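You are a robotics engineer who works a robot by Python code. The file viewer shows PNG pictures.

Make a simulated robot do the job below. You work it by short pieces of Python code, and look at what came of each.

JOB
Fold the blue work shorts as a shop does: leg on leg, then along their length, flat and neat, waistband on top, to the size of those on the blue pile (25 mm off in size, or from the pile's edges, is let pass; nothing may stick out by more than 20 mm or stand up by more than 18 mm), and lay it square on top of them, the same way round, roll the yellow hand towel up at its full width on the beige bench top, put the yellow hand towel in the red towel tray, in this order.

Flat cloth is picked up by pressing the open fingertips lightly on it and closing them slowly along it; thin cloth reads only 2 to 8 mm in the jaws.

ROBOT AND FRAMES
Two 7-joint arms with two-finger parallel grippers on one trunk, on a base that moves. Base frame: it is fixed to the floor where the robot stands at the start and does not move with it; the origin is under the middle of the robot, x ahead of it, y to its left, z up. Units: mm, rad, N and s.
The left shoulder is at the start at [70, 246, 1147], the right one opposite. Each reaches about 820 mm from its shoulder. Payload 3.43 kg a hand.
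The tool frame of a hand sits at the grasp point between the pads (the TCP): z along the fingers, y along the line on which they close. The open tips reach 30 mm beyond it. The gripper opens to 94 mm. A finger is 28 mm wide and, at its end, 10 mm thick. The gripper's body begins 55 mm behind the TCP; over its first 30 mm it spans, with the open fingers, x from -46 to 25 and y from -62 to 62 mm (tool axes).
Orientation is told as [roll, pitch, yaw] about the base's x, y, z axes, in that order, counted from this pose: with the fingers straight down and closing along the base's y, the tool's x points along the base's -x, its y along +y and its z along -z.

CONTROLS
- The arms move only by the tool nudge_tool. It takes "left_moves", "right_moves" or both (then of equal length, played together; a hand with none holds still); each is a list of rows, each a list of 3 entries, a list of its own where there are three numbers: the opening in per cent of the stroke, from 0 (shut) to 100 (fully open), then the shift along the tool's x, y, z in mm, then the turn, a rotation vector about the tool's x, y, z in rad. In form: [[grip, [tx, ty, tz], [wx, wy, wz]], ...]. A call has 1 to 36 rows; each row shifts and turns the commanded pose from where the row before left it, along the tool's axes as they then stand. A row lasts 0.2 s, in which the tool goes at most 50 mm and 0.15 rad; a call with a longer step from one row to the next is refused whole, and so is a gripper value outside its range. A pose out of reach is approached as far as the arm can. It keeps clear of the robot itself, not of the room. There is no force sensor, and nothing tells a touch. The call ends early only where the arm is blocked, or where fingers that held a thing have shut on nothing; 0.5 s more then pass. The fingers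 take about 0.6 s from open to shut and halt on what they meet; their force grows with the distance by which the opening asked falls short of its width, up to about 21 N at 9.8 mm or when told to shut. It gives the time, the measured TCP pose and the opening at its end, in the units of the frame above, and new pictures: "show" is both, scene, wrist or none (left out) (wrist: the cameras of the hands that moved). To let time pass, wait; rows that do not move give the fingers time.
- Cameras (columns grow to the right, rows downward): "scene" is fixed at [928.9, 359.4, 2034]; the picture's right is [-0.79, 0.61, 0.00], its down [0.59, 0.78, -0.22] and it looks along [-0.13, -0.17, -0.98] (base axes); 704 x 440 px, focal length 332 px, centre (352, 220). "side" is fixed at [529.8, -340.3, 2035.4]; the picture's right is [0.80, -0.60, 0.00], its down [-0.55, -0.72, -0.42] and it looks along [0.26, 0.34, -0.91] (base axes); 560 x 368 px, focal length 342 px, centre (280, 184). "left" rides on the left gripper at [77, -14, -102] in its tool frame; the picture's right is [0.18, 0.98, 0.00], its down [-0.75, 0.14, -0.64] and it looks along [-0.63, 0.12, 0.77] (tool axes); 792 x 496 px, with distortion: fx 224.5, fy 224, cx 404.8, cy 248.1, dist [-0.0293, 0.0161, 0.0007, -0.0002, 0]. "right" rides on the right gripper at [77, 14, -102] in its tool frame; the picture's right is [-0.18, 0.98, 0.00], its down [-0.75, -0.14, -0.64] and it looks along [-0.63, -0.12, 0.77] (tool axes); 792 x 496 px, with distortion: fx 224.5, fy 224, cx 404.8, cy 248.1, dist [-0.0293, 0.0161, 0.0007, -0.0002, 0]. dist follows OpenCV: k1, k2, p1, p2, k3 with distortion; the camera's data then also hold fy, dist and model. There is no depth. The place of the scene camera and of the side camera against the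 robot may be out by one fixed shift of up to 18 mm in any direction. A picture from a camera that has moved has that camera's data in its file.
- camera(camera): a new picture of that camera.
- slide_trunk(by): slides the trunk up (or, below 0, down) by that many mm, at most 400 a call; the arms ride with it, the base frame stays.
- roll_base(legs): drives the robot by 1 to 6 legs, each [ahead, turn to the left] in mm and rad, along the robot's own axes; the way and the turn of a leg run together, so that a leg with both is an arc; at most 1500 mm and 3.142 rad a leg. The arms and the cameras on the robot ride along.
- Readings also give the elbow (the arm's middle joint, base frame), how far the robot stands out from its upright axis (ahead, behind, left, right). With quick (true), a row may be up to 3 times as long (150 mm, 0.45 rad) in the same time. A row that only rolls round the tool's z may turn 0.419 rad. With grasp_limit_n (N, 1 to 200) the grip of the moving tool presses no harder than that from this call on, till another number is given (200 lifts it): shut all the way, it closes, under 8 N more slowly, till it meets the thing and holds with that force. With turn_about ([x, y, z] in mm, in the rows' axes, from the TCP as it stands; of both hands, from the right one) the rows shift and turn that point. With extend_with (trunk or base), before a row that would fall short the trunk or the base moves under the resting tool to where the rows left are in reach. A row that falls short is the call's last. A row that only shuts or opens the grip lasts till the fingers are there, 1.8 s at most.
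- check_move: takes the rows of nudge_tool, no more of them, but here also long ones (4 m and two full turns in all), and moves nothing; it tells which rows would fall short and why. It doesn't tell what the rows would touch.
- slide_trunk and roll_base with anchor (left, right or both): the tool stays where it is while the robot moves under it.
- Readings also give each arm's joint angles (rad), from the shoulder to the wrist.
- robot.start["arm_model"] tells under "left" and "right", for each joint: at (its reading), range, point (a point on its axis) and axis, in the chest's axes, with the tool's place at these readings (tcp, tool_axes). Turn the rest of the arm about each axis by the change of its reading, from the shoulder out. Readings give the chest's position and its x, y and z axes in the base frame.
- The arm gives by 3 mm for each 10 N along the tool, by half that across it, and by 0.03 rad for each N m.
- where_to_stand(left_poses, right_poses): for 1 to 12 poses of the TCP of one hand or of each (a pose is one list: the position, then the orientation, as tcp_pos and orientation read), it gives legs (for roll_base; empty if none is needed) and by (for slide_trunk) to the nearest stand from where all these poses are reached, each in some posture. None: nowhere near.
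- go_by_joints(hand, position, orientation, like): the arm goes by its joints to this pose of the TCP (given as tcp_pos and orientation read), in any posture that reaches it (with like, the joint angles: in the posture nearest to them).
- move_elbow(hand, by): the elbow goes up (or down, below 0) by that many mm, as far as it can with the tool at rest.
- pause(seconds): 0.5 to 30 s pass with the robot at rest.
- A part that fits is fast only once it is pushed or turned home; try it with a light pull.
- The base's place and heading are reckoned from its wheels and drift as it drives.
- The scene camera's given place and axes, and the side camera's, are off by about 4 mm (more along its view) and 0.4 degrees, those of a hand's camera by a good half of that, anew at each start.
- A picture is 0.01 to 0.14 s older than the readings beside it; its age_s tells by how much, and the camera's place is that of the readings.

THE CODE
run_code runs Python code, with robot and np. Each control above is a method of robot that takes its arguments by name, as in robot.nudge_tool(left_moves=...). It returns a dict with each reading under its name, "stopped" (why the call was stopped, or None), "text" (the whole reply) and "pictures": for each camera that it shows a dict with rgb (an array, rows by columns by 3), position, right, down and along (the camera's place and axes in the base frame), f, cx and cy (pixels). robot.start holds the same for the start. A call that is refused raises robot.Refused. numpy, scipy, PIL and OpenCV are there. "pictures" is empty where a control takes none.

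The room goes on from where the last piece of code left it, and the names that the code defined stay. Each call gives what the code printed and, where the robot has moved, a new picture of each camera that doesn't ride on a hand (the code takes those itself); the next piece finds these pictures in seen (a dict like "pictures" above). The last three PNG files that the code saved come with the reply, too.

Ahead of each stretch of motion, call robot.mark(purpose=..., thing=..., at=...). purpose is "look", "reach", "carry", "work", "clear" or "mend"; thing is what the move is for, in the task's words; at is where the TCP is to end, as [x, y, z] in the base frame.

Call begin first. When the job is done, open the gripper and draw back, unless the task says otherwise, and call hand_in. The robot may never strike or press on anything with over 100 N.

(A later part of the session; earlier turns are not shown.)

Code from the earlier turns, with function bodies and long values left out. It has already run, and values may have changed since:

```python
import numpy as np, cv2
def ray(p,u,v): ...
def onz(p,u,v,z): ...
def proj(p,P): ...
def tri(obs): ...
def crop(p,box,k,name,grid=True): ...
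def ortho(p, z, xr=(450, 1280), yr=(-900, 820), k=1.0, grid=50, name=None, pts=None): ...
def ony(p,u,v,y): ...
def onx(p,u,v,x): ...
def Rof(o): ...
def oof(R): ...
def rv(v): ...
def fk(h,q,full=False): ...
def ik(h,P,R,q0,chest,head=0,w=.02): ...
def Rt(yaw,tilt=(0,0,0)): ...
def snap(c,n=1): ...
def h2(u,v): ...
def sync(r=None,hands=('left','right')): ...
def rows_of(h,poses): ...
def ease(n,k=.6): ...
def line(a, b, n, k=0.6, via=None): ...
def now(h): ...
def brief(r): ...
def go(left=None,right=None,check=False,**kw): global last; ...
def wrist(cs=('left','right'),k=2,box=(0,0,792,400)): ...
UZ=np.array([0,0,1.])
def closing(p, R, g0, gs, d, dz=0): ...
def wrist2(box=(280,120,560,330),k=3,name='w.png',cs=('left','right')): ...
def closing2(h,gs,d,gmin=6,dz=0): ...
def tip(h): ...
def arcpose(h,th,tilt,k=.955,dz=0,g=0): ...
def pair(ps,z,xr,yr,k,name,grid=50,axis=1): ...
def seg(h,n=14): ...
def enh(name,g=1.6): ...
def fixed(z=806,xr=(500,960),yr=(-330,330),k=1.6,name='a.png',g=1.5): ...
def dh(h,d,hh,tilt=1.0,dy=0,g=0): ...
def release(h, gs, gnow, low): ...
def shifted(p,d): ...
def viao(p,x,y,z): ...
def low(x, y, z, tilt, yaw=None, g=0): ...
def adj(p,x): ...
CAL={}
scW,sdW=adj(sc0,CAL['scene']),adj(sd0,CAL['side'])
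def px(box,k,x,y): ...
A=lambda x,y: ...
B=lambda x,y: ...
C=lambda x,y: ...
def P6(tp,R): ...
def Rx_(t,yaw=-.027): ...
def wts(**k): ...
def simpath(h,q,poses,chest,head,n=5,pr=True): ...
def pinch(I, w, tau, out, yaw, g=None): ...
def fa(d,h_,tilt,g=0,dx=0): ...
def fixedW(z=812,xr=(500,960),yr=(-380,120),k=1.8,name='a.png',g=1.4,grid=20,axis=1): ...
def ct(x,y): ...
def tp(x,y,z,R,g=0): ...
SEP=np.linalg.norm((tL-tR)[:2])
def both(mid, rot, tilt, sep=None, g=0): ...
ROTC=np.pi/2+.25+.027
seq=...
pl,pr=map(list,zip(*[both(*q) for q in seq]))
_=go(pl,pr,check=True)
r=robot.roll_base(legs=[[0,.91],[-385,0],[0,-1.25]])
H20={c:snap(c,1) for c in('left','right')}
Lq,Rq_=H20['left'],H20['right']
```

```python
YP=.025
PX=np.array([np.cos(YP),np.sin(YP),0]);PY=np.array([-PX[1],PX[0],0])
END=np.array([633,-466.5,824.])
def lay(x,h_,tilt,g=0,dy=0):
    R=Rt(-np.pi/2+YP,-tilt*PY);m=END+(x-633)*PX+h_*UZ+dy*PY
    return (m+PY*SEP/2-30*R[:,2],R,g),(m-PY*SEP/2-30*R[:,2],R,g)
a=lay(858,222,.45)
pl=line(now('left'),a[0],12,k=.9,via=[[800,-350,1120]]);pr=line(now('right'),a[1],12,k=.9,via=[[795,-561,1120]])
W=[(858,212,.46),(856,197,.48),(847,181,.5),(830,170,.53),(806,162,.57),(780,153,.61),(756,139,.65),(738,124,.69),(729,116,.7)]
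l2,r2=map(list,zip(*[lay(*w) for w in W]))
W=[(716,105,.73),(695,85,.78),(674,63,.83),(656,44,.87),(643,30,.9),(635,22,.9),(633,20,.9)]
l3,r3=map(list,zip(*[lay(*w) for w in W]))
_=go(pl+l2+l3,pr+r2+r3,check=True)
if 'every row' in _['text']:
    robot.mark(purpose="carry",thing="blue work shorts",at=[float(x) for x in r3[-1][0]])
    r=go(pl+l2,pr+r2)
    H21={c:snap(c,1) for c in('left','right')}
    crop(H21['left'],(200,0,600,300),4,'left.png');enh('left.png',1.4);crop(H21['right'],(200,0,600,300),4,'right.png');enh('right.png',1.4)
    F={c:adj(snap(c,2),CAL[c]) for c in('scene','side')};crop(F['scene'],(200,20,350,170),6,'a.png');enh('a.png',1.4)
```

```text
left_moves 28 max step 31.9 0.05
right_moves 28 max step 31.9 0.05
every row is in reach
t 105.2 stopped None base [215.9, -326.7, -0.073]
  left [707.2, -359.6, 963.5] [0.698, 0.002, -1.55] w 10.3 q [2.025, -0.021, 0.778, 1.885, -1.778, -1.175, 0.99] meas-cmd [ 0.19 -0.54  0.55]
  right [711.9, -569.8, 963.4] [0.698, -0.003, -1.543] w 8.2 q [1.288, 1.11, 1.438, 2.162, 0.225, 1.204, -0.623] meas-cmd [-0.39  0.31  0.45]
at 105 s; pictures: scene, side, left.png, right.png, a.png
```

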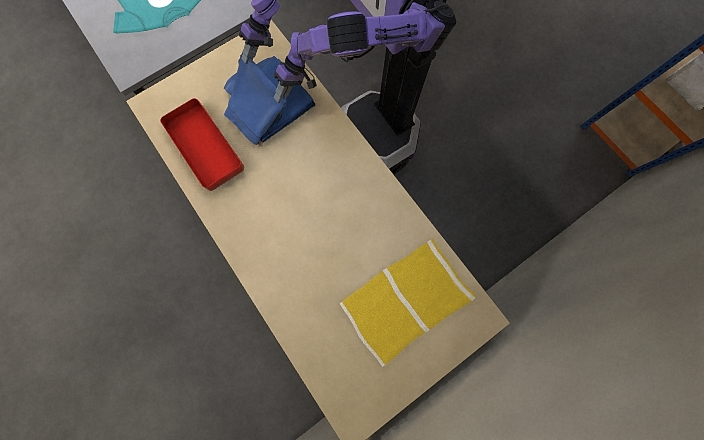

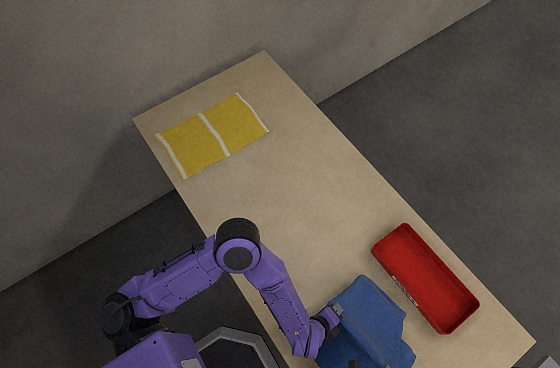

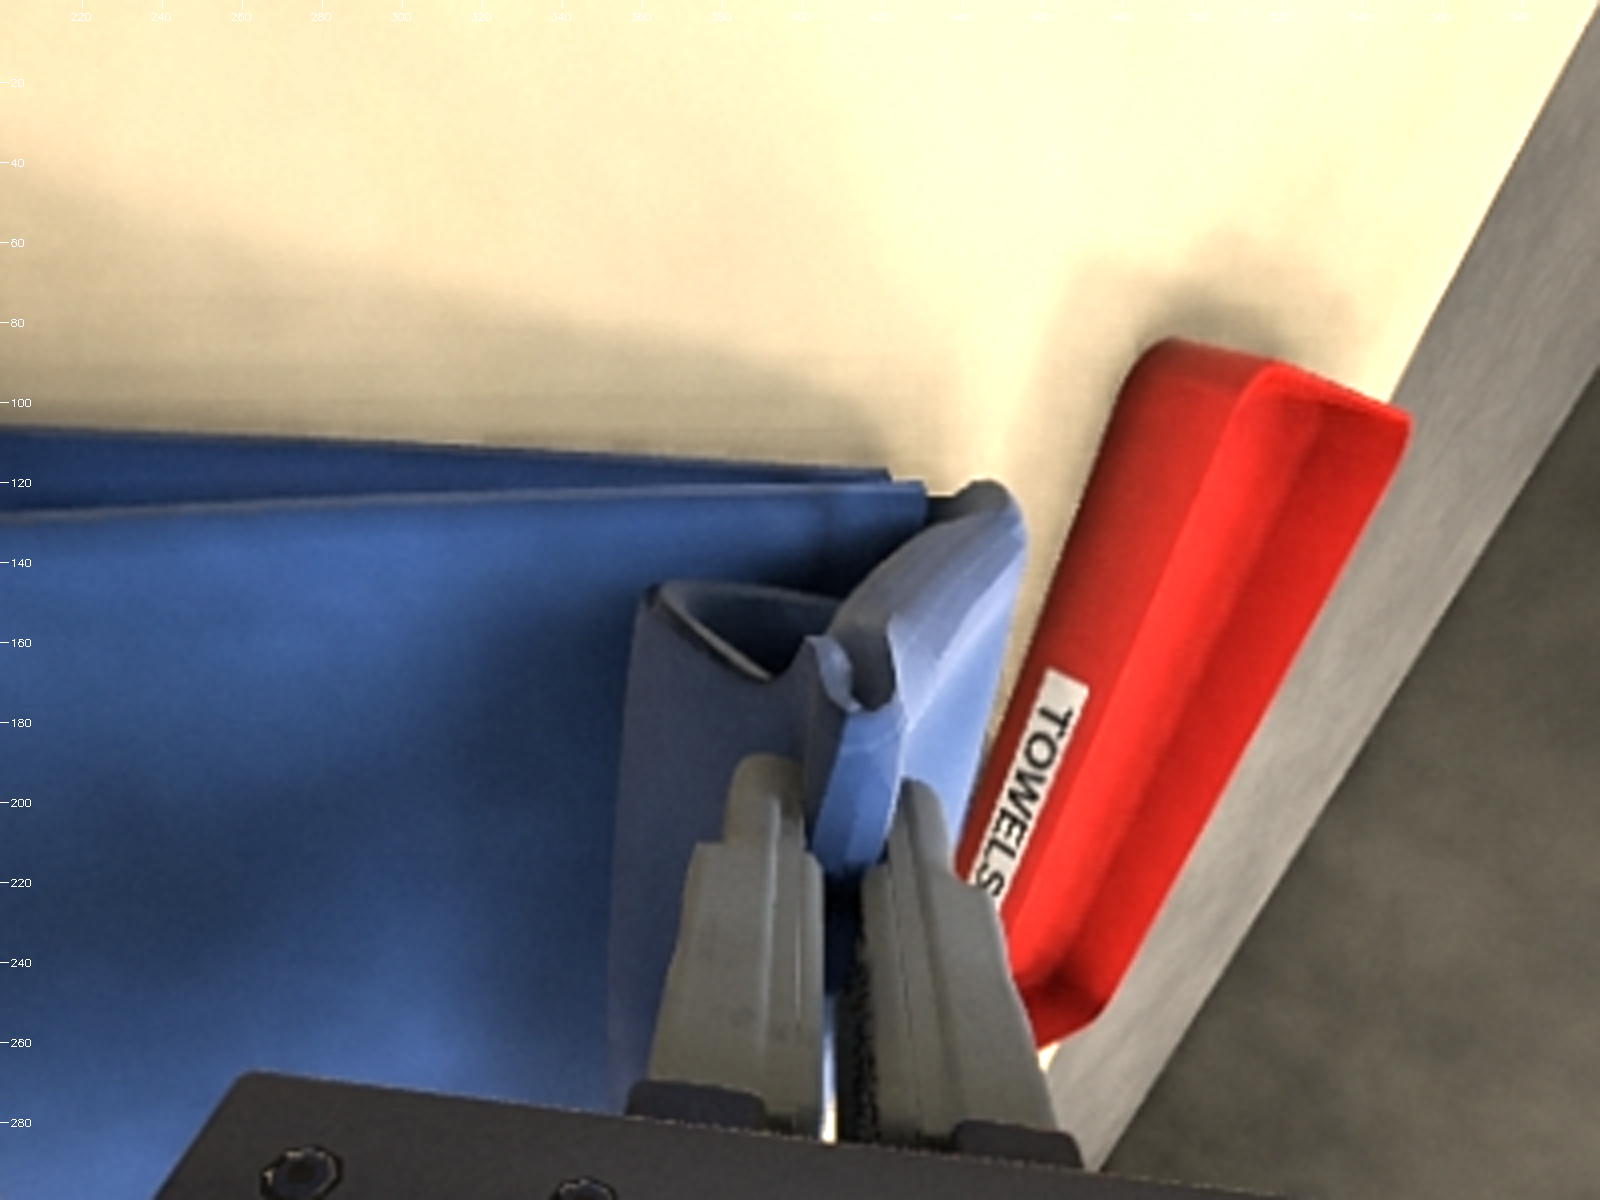

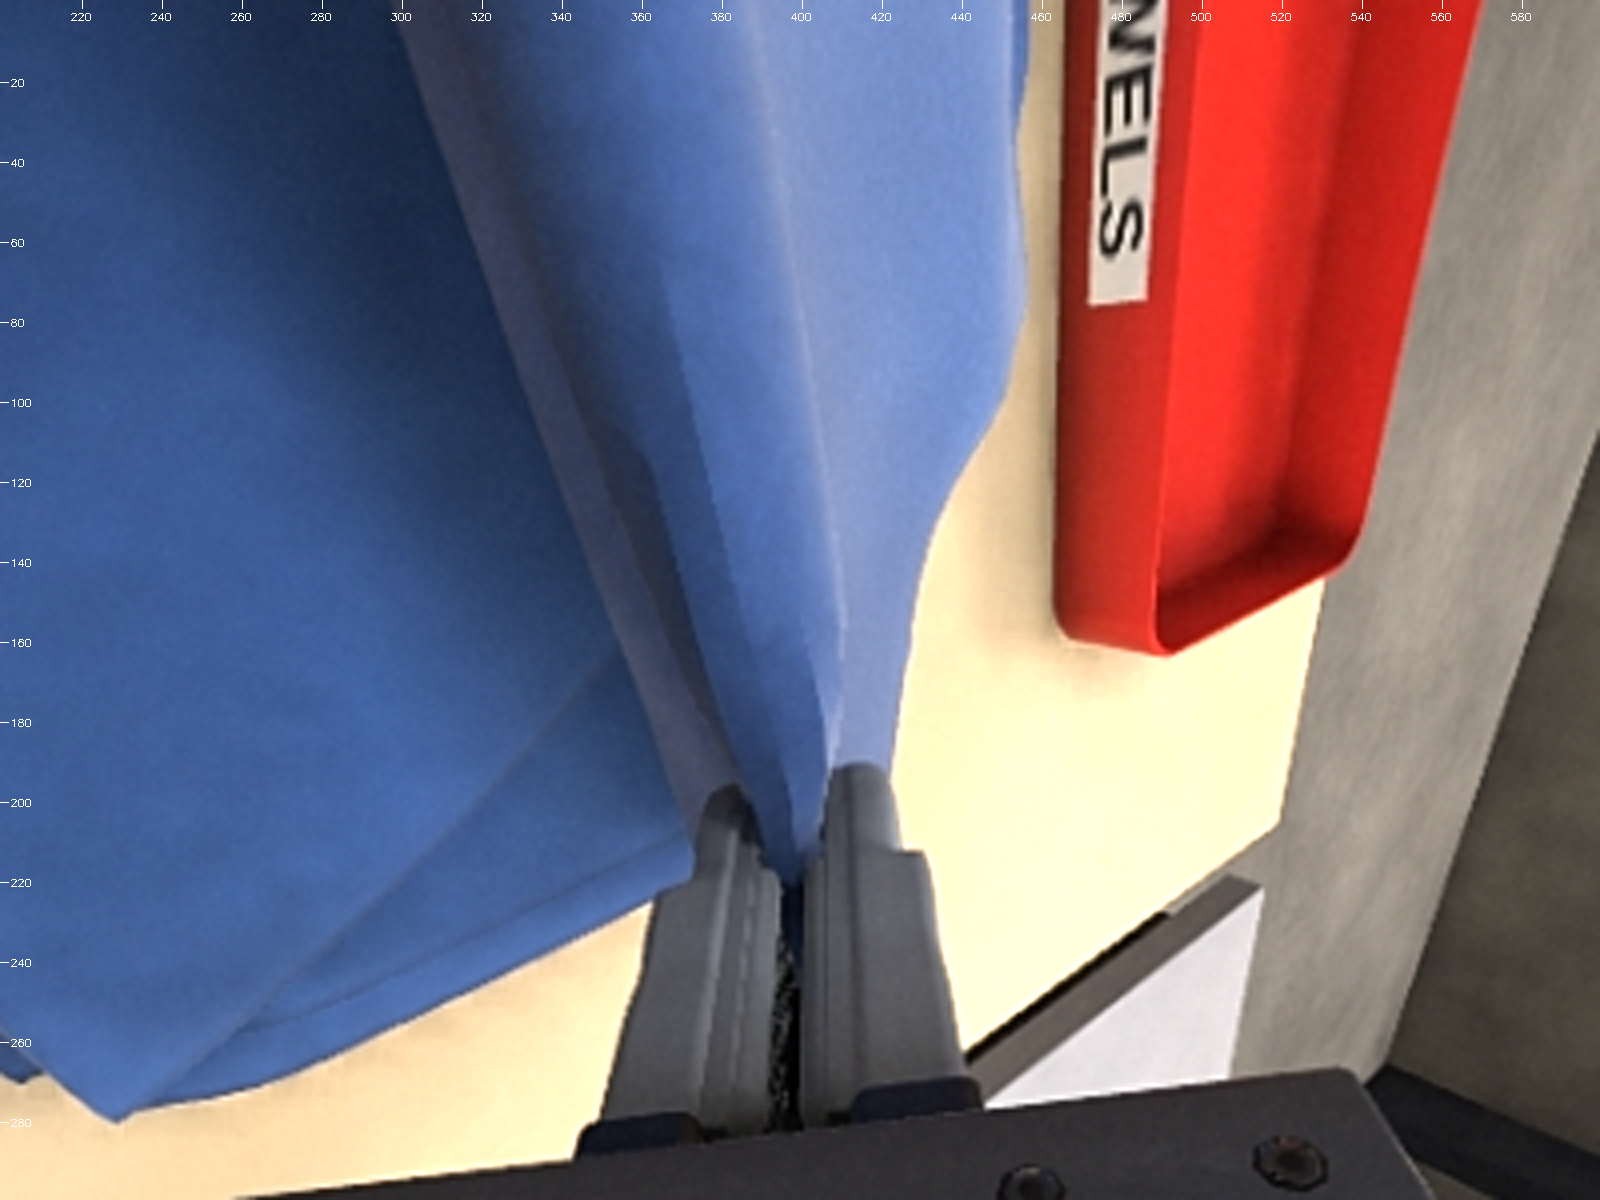

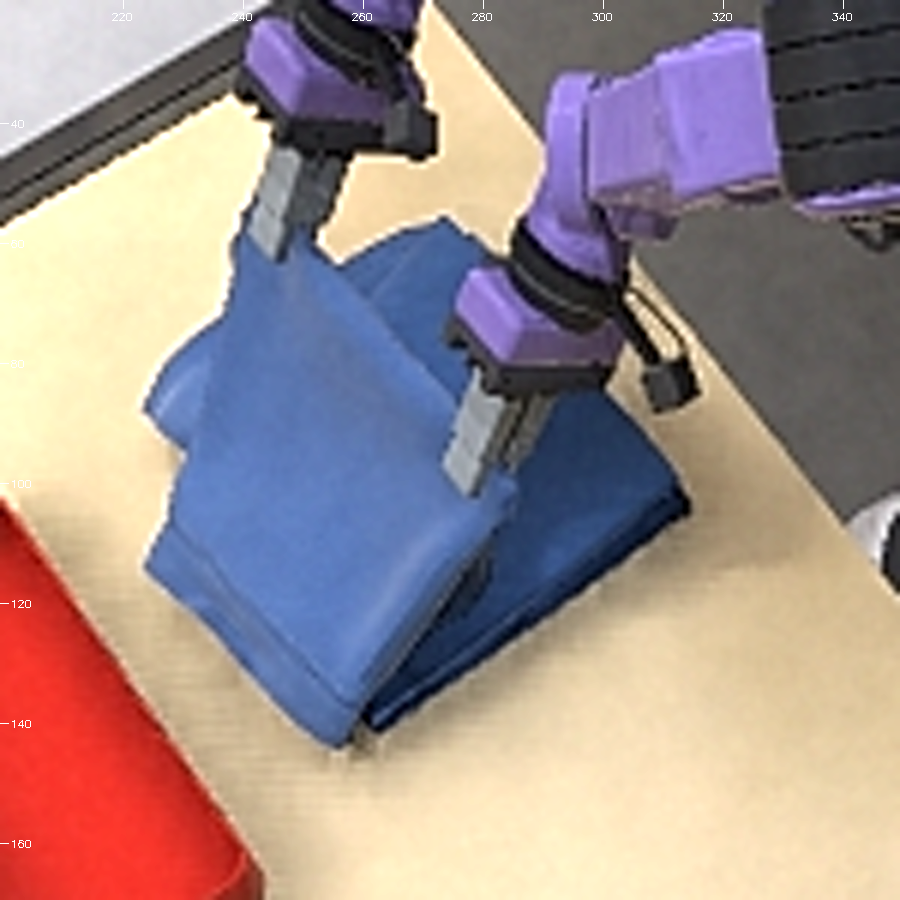

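```python
r=go(l3,r3)
H22={c:snap(c,2) for c in('left','right')}
crop(H22['left'],(200,0,600,300),4,'left.png');enh('left.png',1.4);crop(H22['right'],(200,0,600,300),4,'right.png');enh('right.png',1.4)
def pilecmp(z=835,name='a.png'):
    F={c:adj(snap(c,5),CAL[c]) for c in('scene','side')}
    pair([F['scene'],scW],z,(540,920),(-690,-280),2.2,name,grid=20);enh(name,1.4);return F
F=pilecmp()
```

```text
t 107.3 stopped None base [215.9, -326.7, -0.073]
  left [607.4, -361.9, 863.2] [0.9, -0.002, -1.548] w 10.3 q [1.613, -0.199, 0.7, 1.894, -1.965, -1.758, 1.592] meas-cmd [ 0.53 -0.34  0.55]
  right [612.5, -572.5, 862.8] [0.901, -0.004, -1.545] w 8.4 q [0.922, 1.173, 1.26, 2.234, -0.649, 1.201, -0.12] meas-cmd [0.35 0.11 0.15]
at 107 s; pictures: scene, side, left.png, right.png, a.png
```

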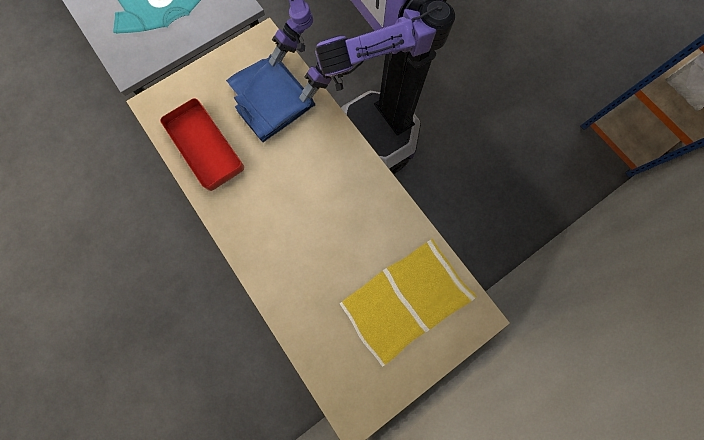

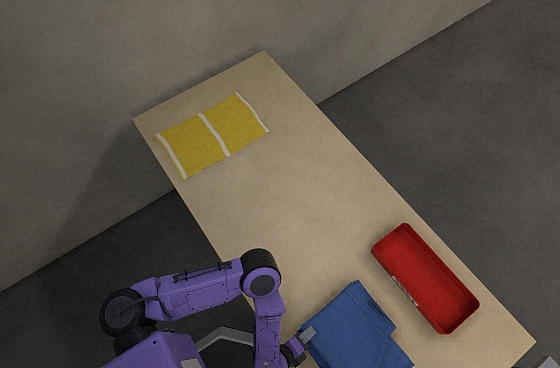

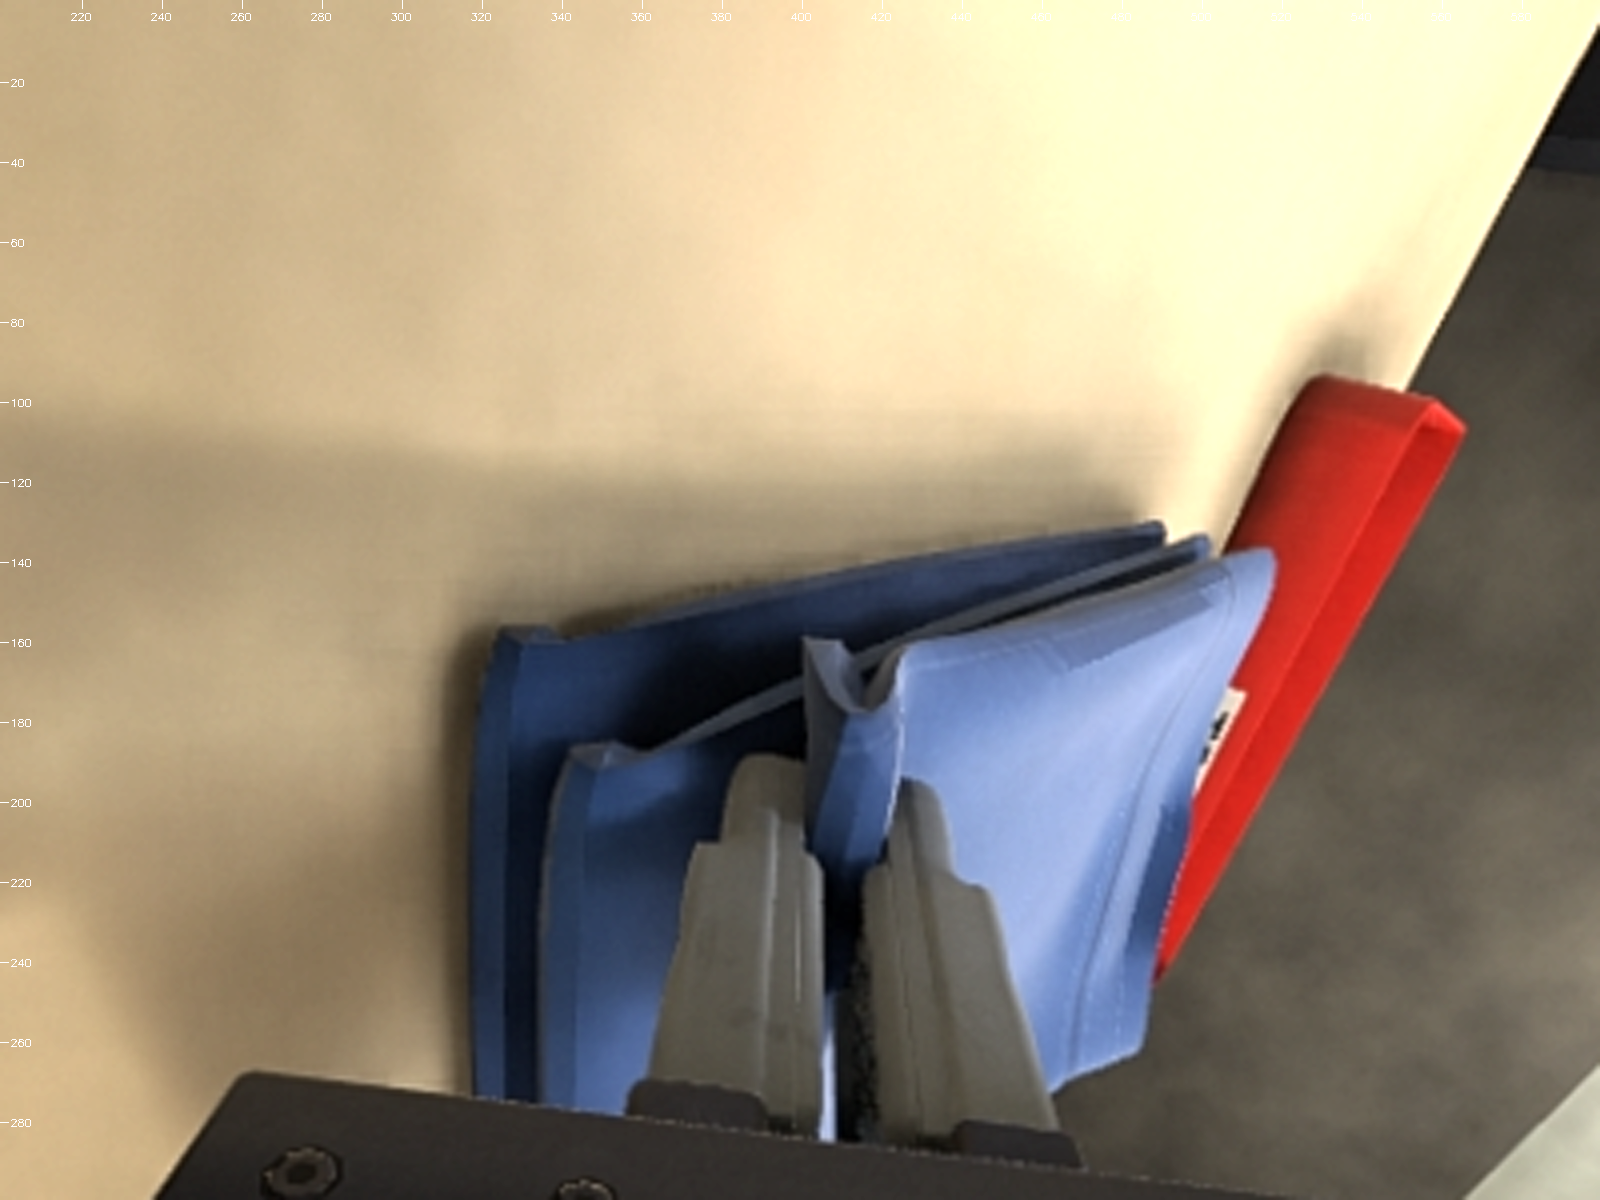

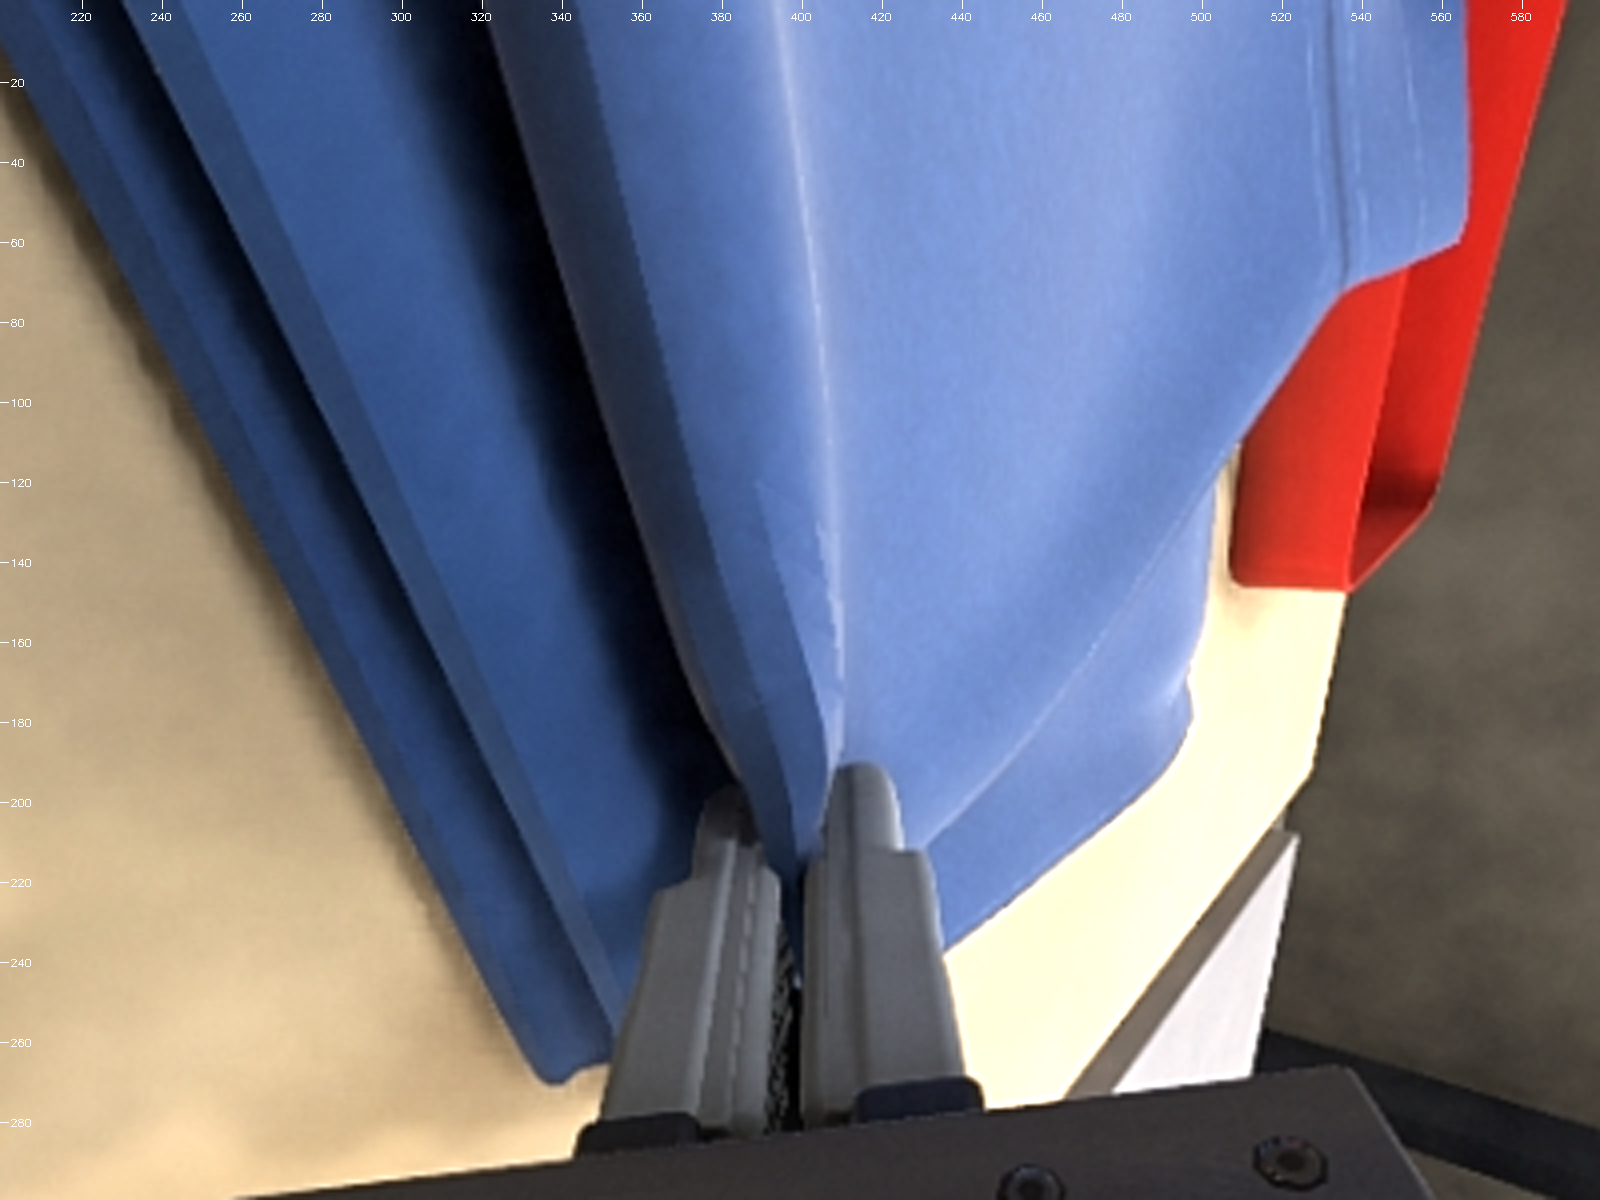

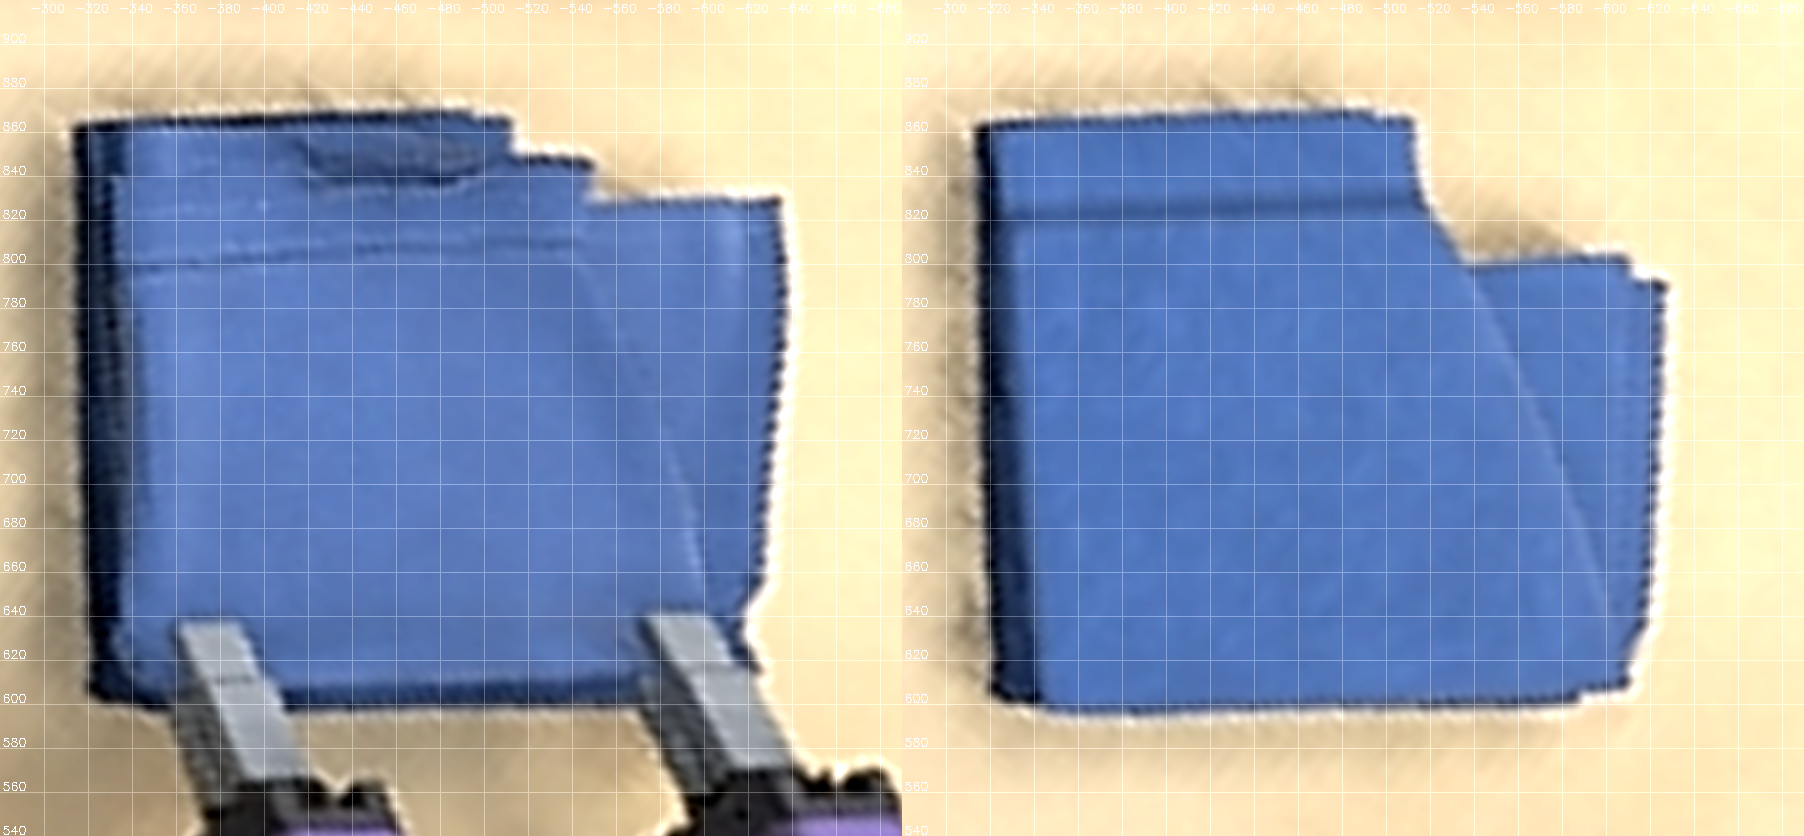

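```python
pair([F['scene'],F['side'],sdW],838,(740,900),(-680,-290),3.6,'a.png',grid=20,axis=0);enh('a.png',1.7)
```

```text
at 107 s; pictures: a.png
```

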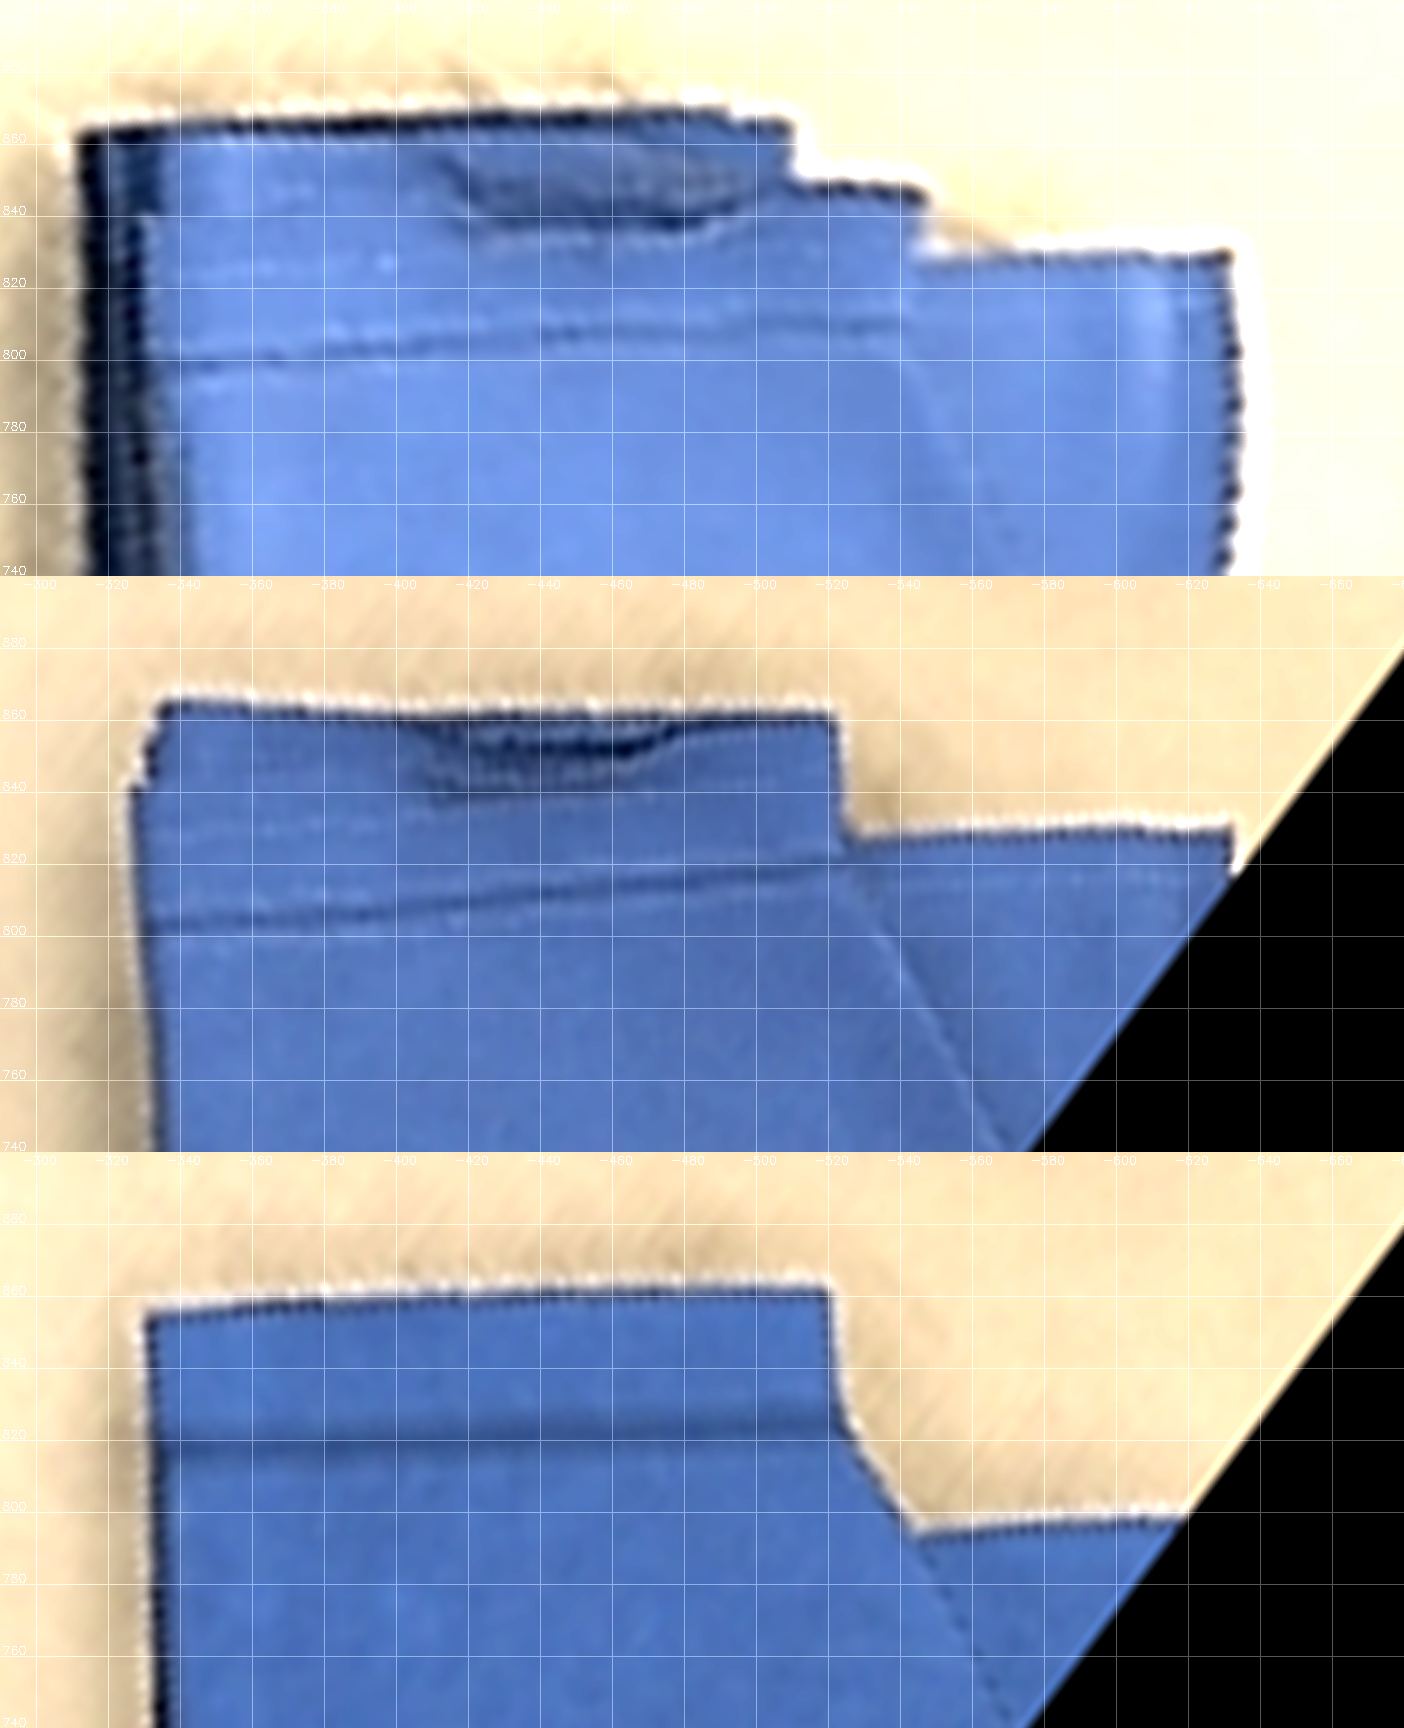

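```python
a=[lay(628,19,.9),lay(625,18,.9),lay(625,18,.9)]
out={}
for i,(h,w) in enumerate((('left',10),('right',8))):
    ps=[q[i] for q in a];p,R,_g=ps[-1];lowv=R[:,1]*(-1 if R[2,1]>0 else 1)
    ps+=[(p-lowv*(g*.94-w)/2,R,g) for g in(22,36,46)];p=ps[-1][0]
    ps+=[(p-PX*d+UZ*b,R,46) for d,b in((8,-1),(22,-2),(38,0),(50,10),(56,28),(56,48))]
    out[h]=ps
_=go(out['left'],out['right'],check=True)
if 'every row' in _['text']:
    robot.mark(purpose="clear",thing="blue work shorts",at=[float(x) for x in out['right'][-1][0]])
    r=go(out['left'],out['right'])
    H23={c:snap(c,4) for c in('left','right')}
    crop(H23['left'],(280,60,540,290),6,'left.png');enh('left.png',1.4);crop(H23['right'],(250,0,600,300),4,'right.png');enh('right.png',1.4)
    F={c:adj(snap(c,5),CAL[c]) for c in('scene','side')}
    pair([F['scene'],F['side']],838,(540,920),(-690,-280),2.2,'a.png',grid=20);enh('a.png',1.5)
```

```text
left_moves 12 max step 20.0 0.0
right_moves 12 max step 20.0 0.0
right hand would fall short: row 12 (row 12: joint 4 at its end (1 is at the shoulder); short by 5.0 mm and 0.0 rad; the last pose is in reach with the trunk moved by -450.0 mm; with extend_with the robot looks for a place from which the rows are in reach)
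at 107 s; pictures: scene, side
```

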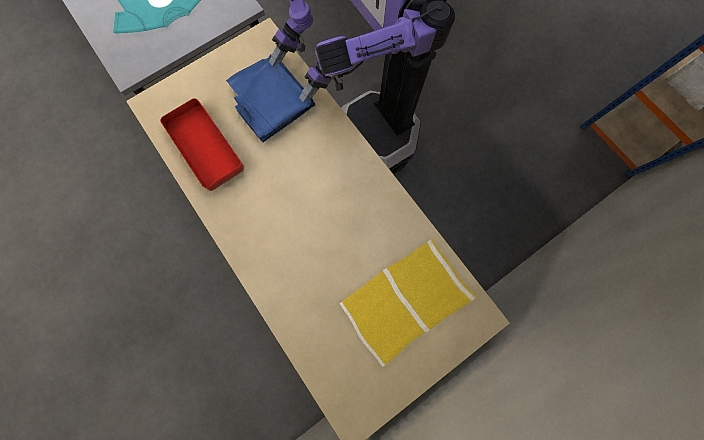

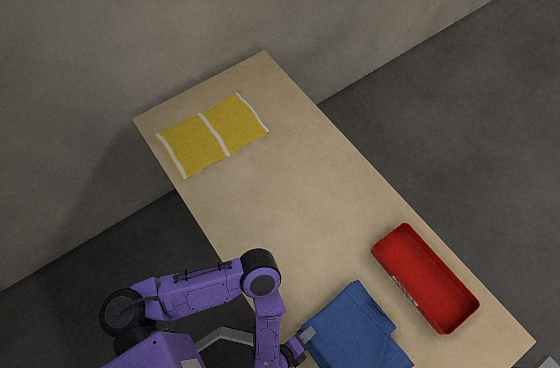

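```python
robot.mark(purpose="clear",thing="blue work shorts",at=[float(x) for x in out['right'][-2][0]])
r=go(out['left'][:-1],out['right'][:-1])
H23={c:snap(c,4) for c in('left','right')}
crop(H23['left'],(300,80,540,290),6,'left.png');enh('left.png',1.4);crop(H23['right'],(250,0,600,300),4,'right.png');enh('right.png',1.4)
F={c:adj(snap(c,5),CAL[c]) for c in('scene','side')}
pair([F['scene'],F['side']],838,(540,920),(-690,-280),2.2,'a.png',grid=20);enh('a.png',1.5)
```

```text
t 110.2 stopped None base [215.9, -326.7, -0.073]
  left [553.5, -362.5, 901.7] [0.902, -0.003, -1.546] w 43.2 q [1.588, -0.159, 0.829, 2.065, -1.801, -2.063, 1.73] meas-cmd [0.28 0.4  0.03]
  right [559.4, -574.0, 902.5] [0.897, -0.002, -1.545] w 43.0 q [0.916, 1.34, 1.208, 2.468, -0.74, 1.288, -0.178] meas-cmd [ 0.28 -0.06  0.05]
at 110 s; pictures: scene, side, left.png, right.png, a.png
```

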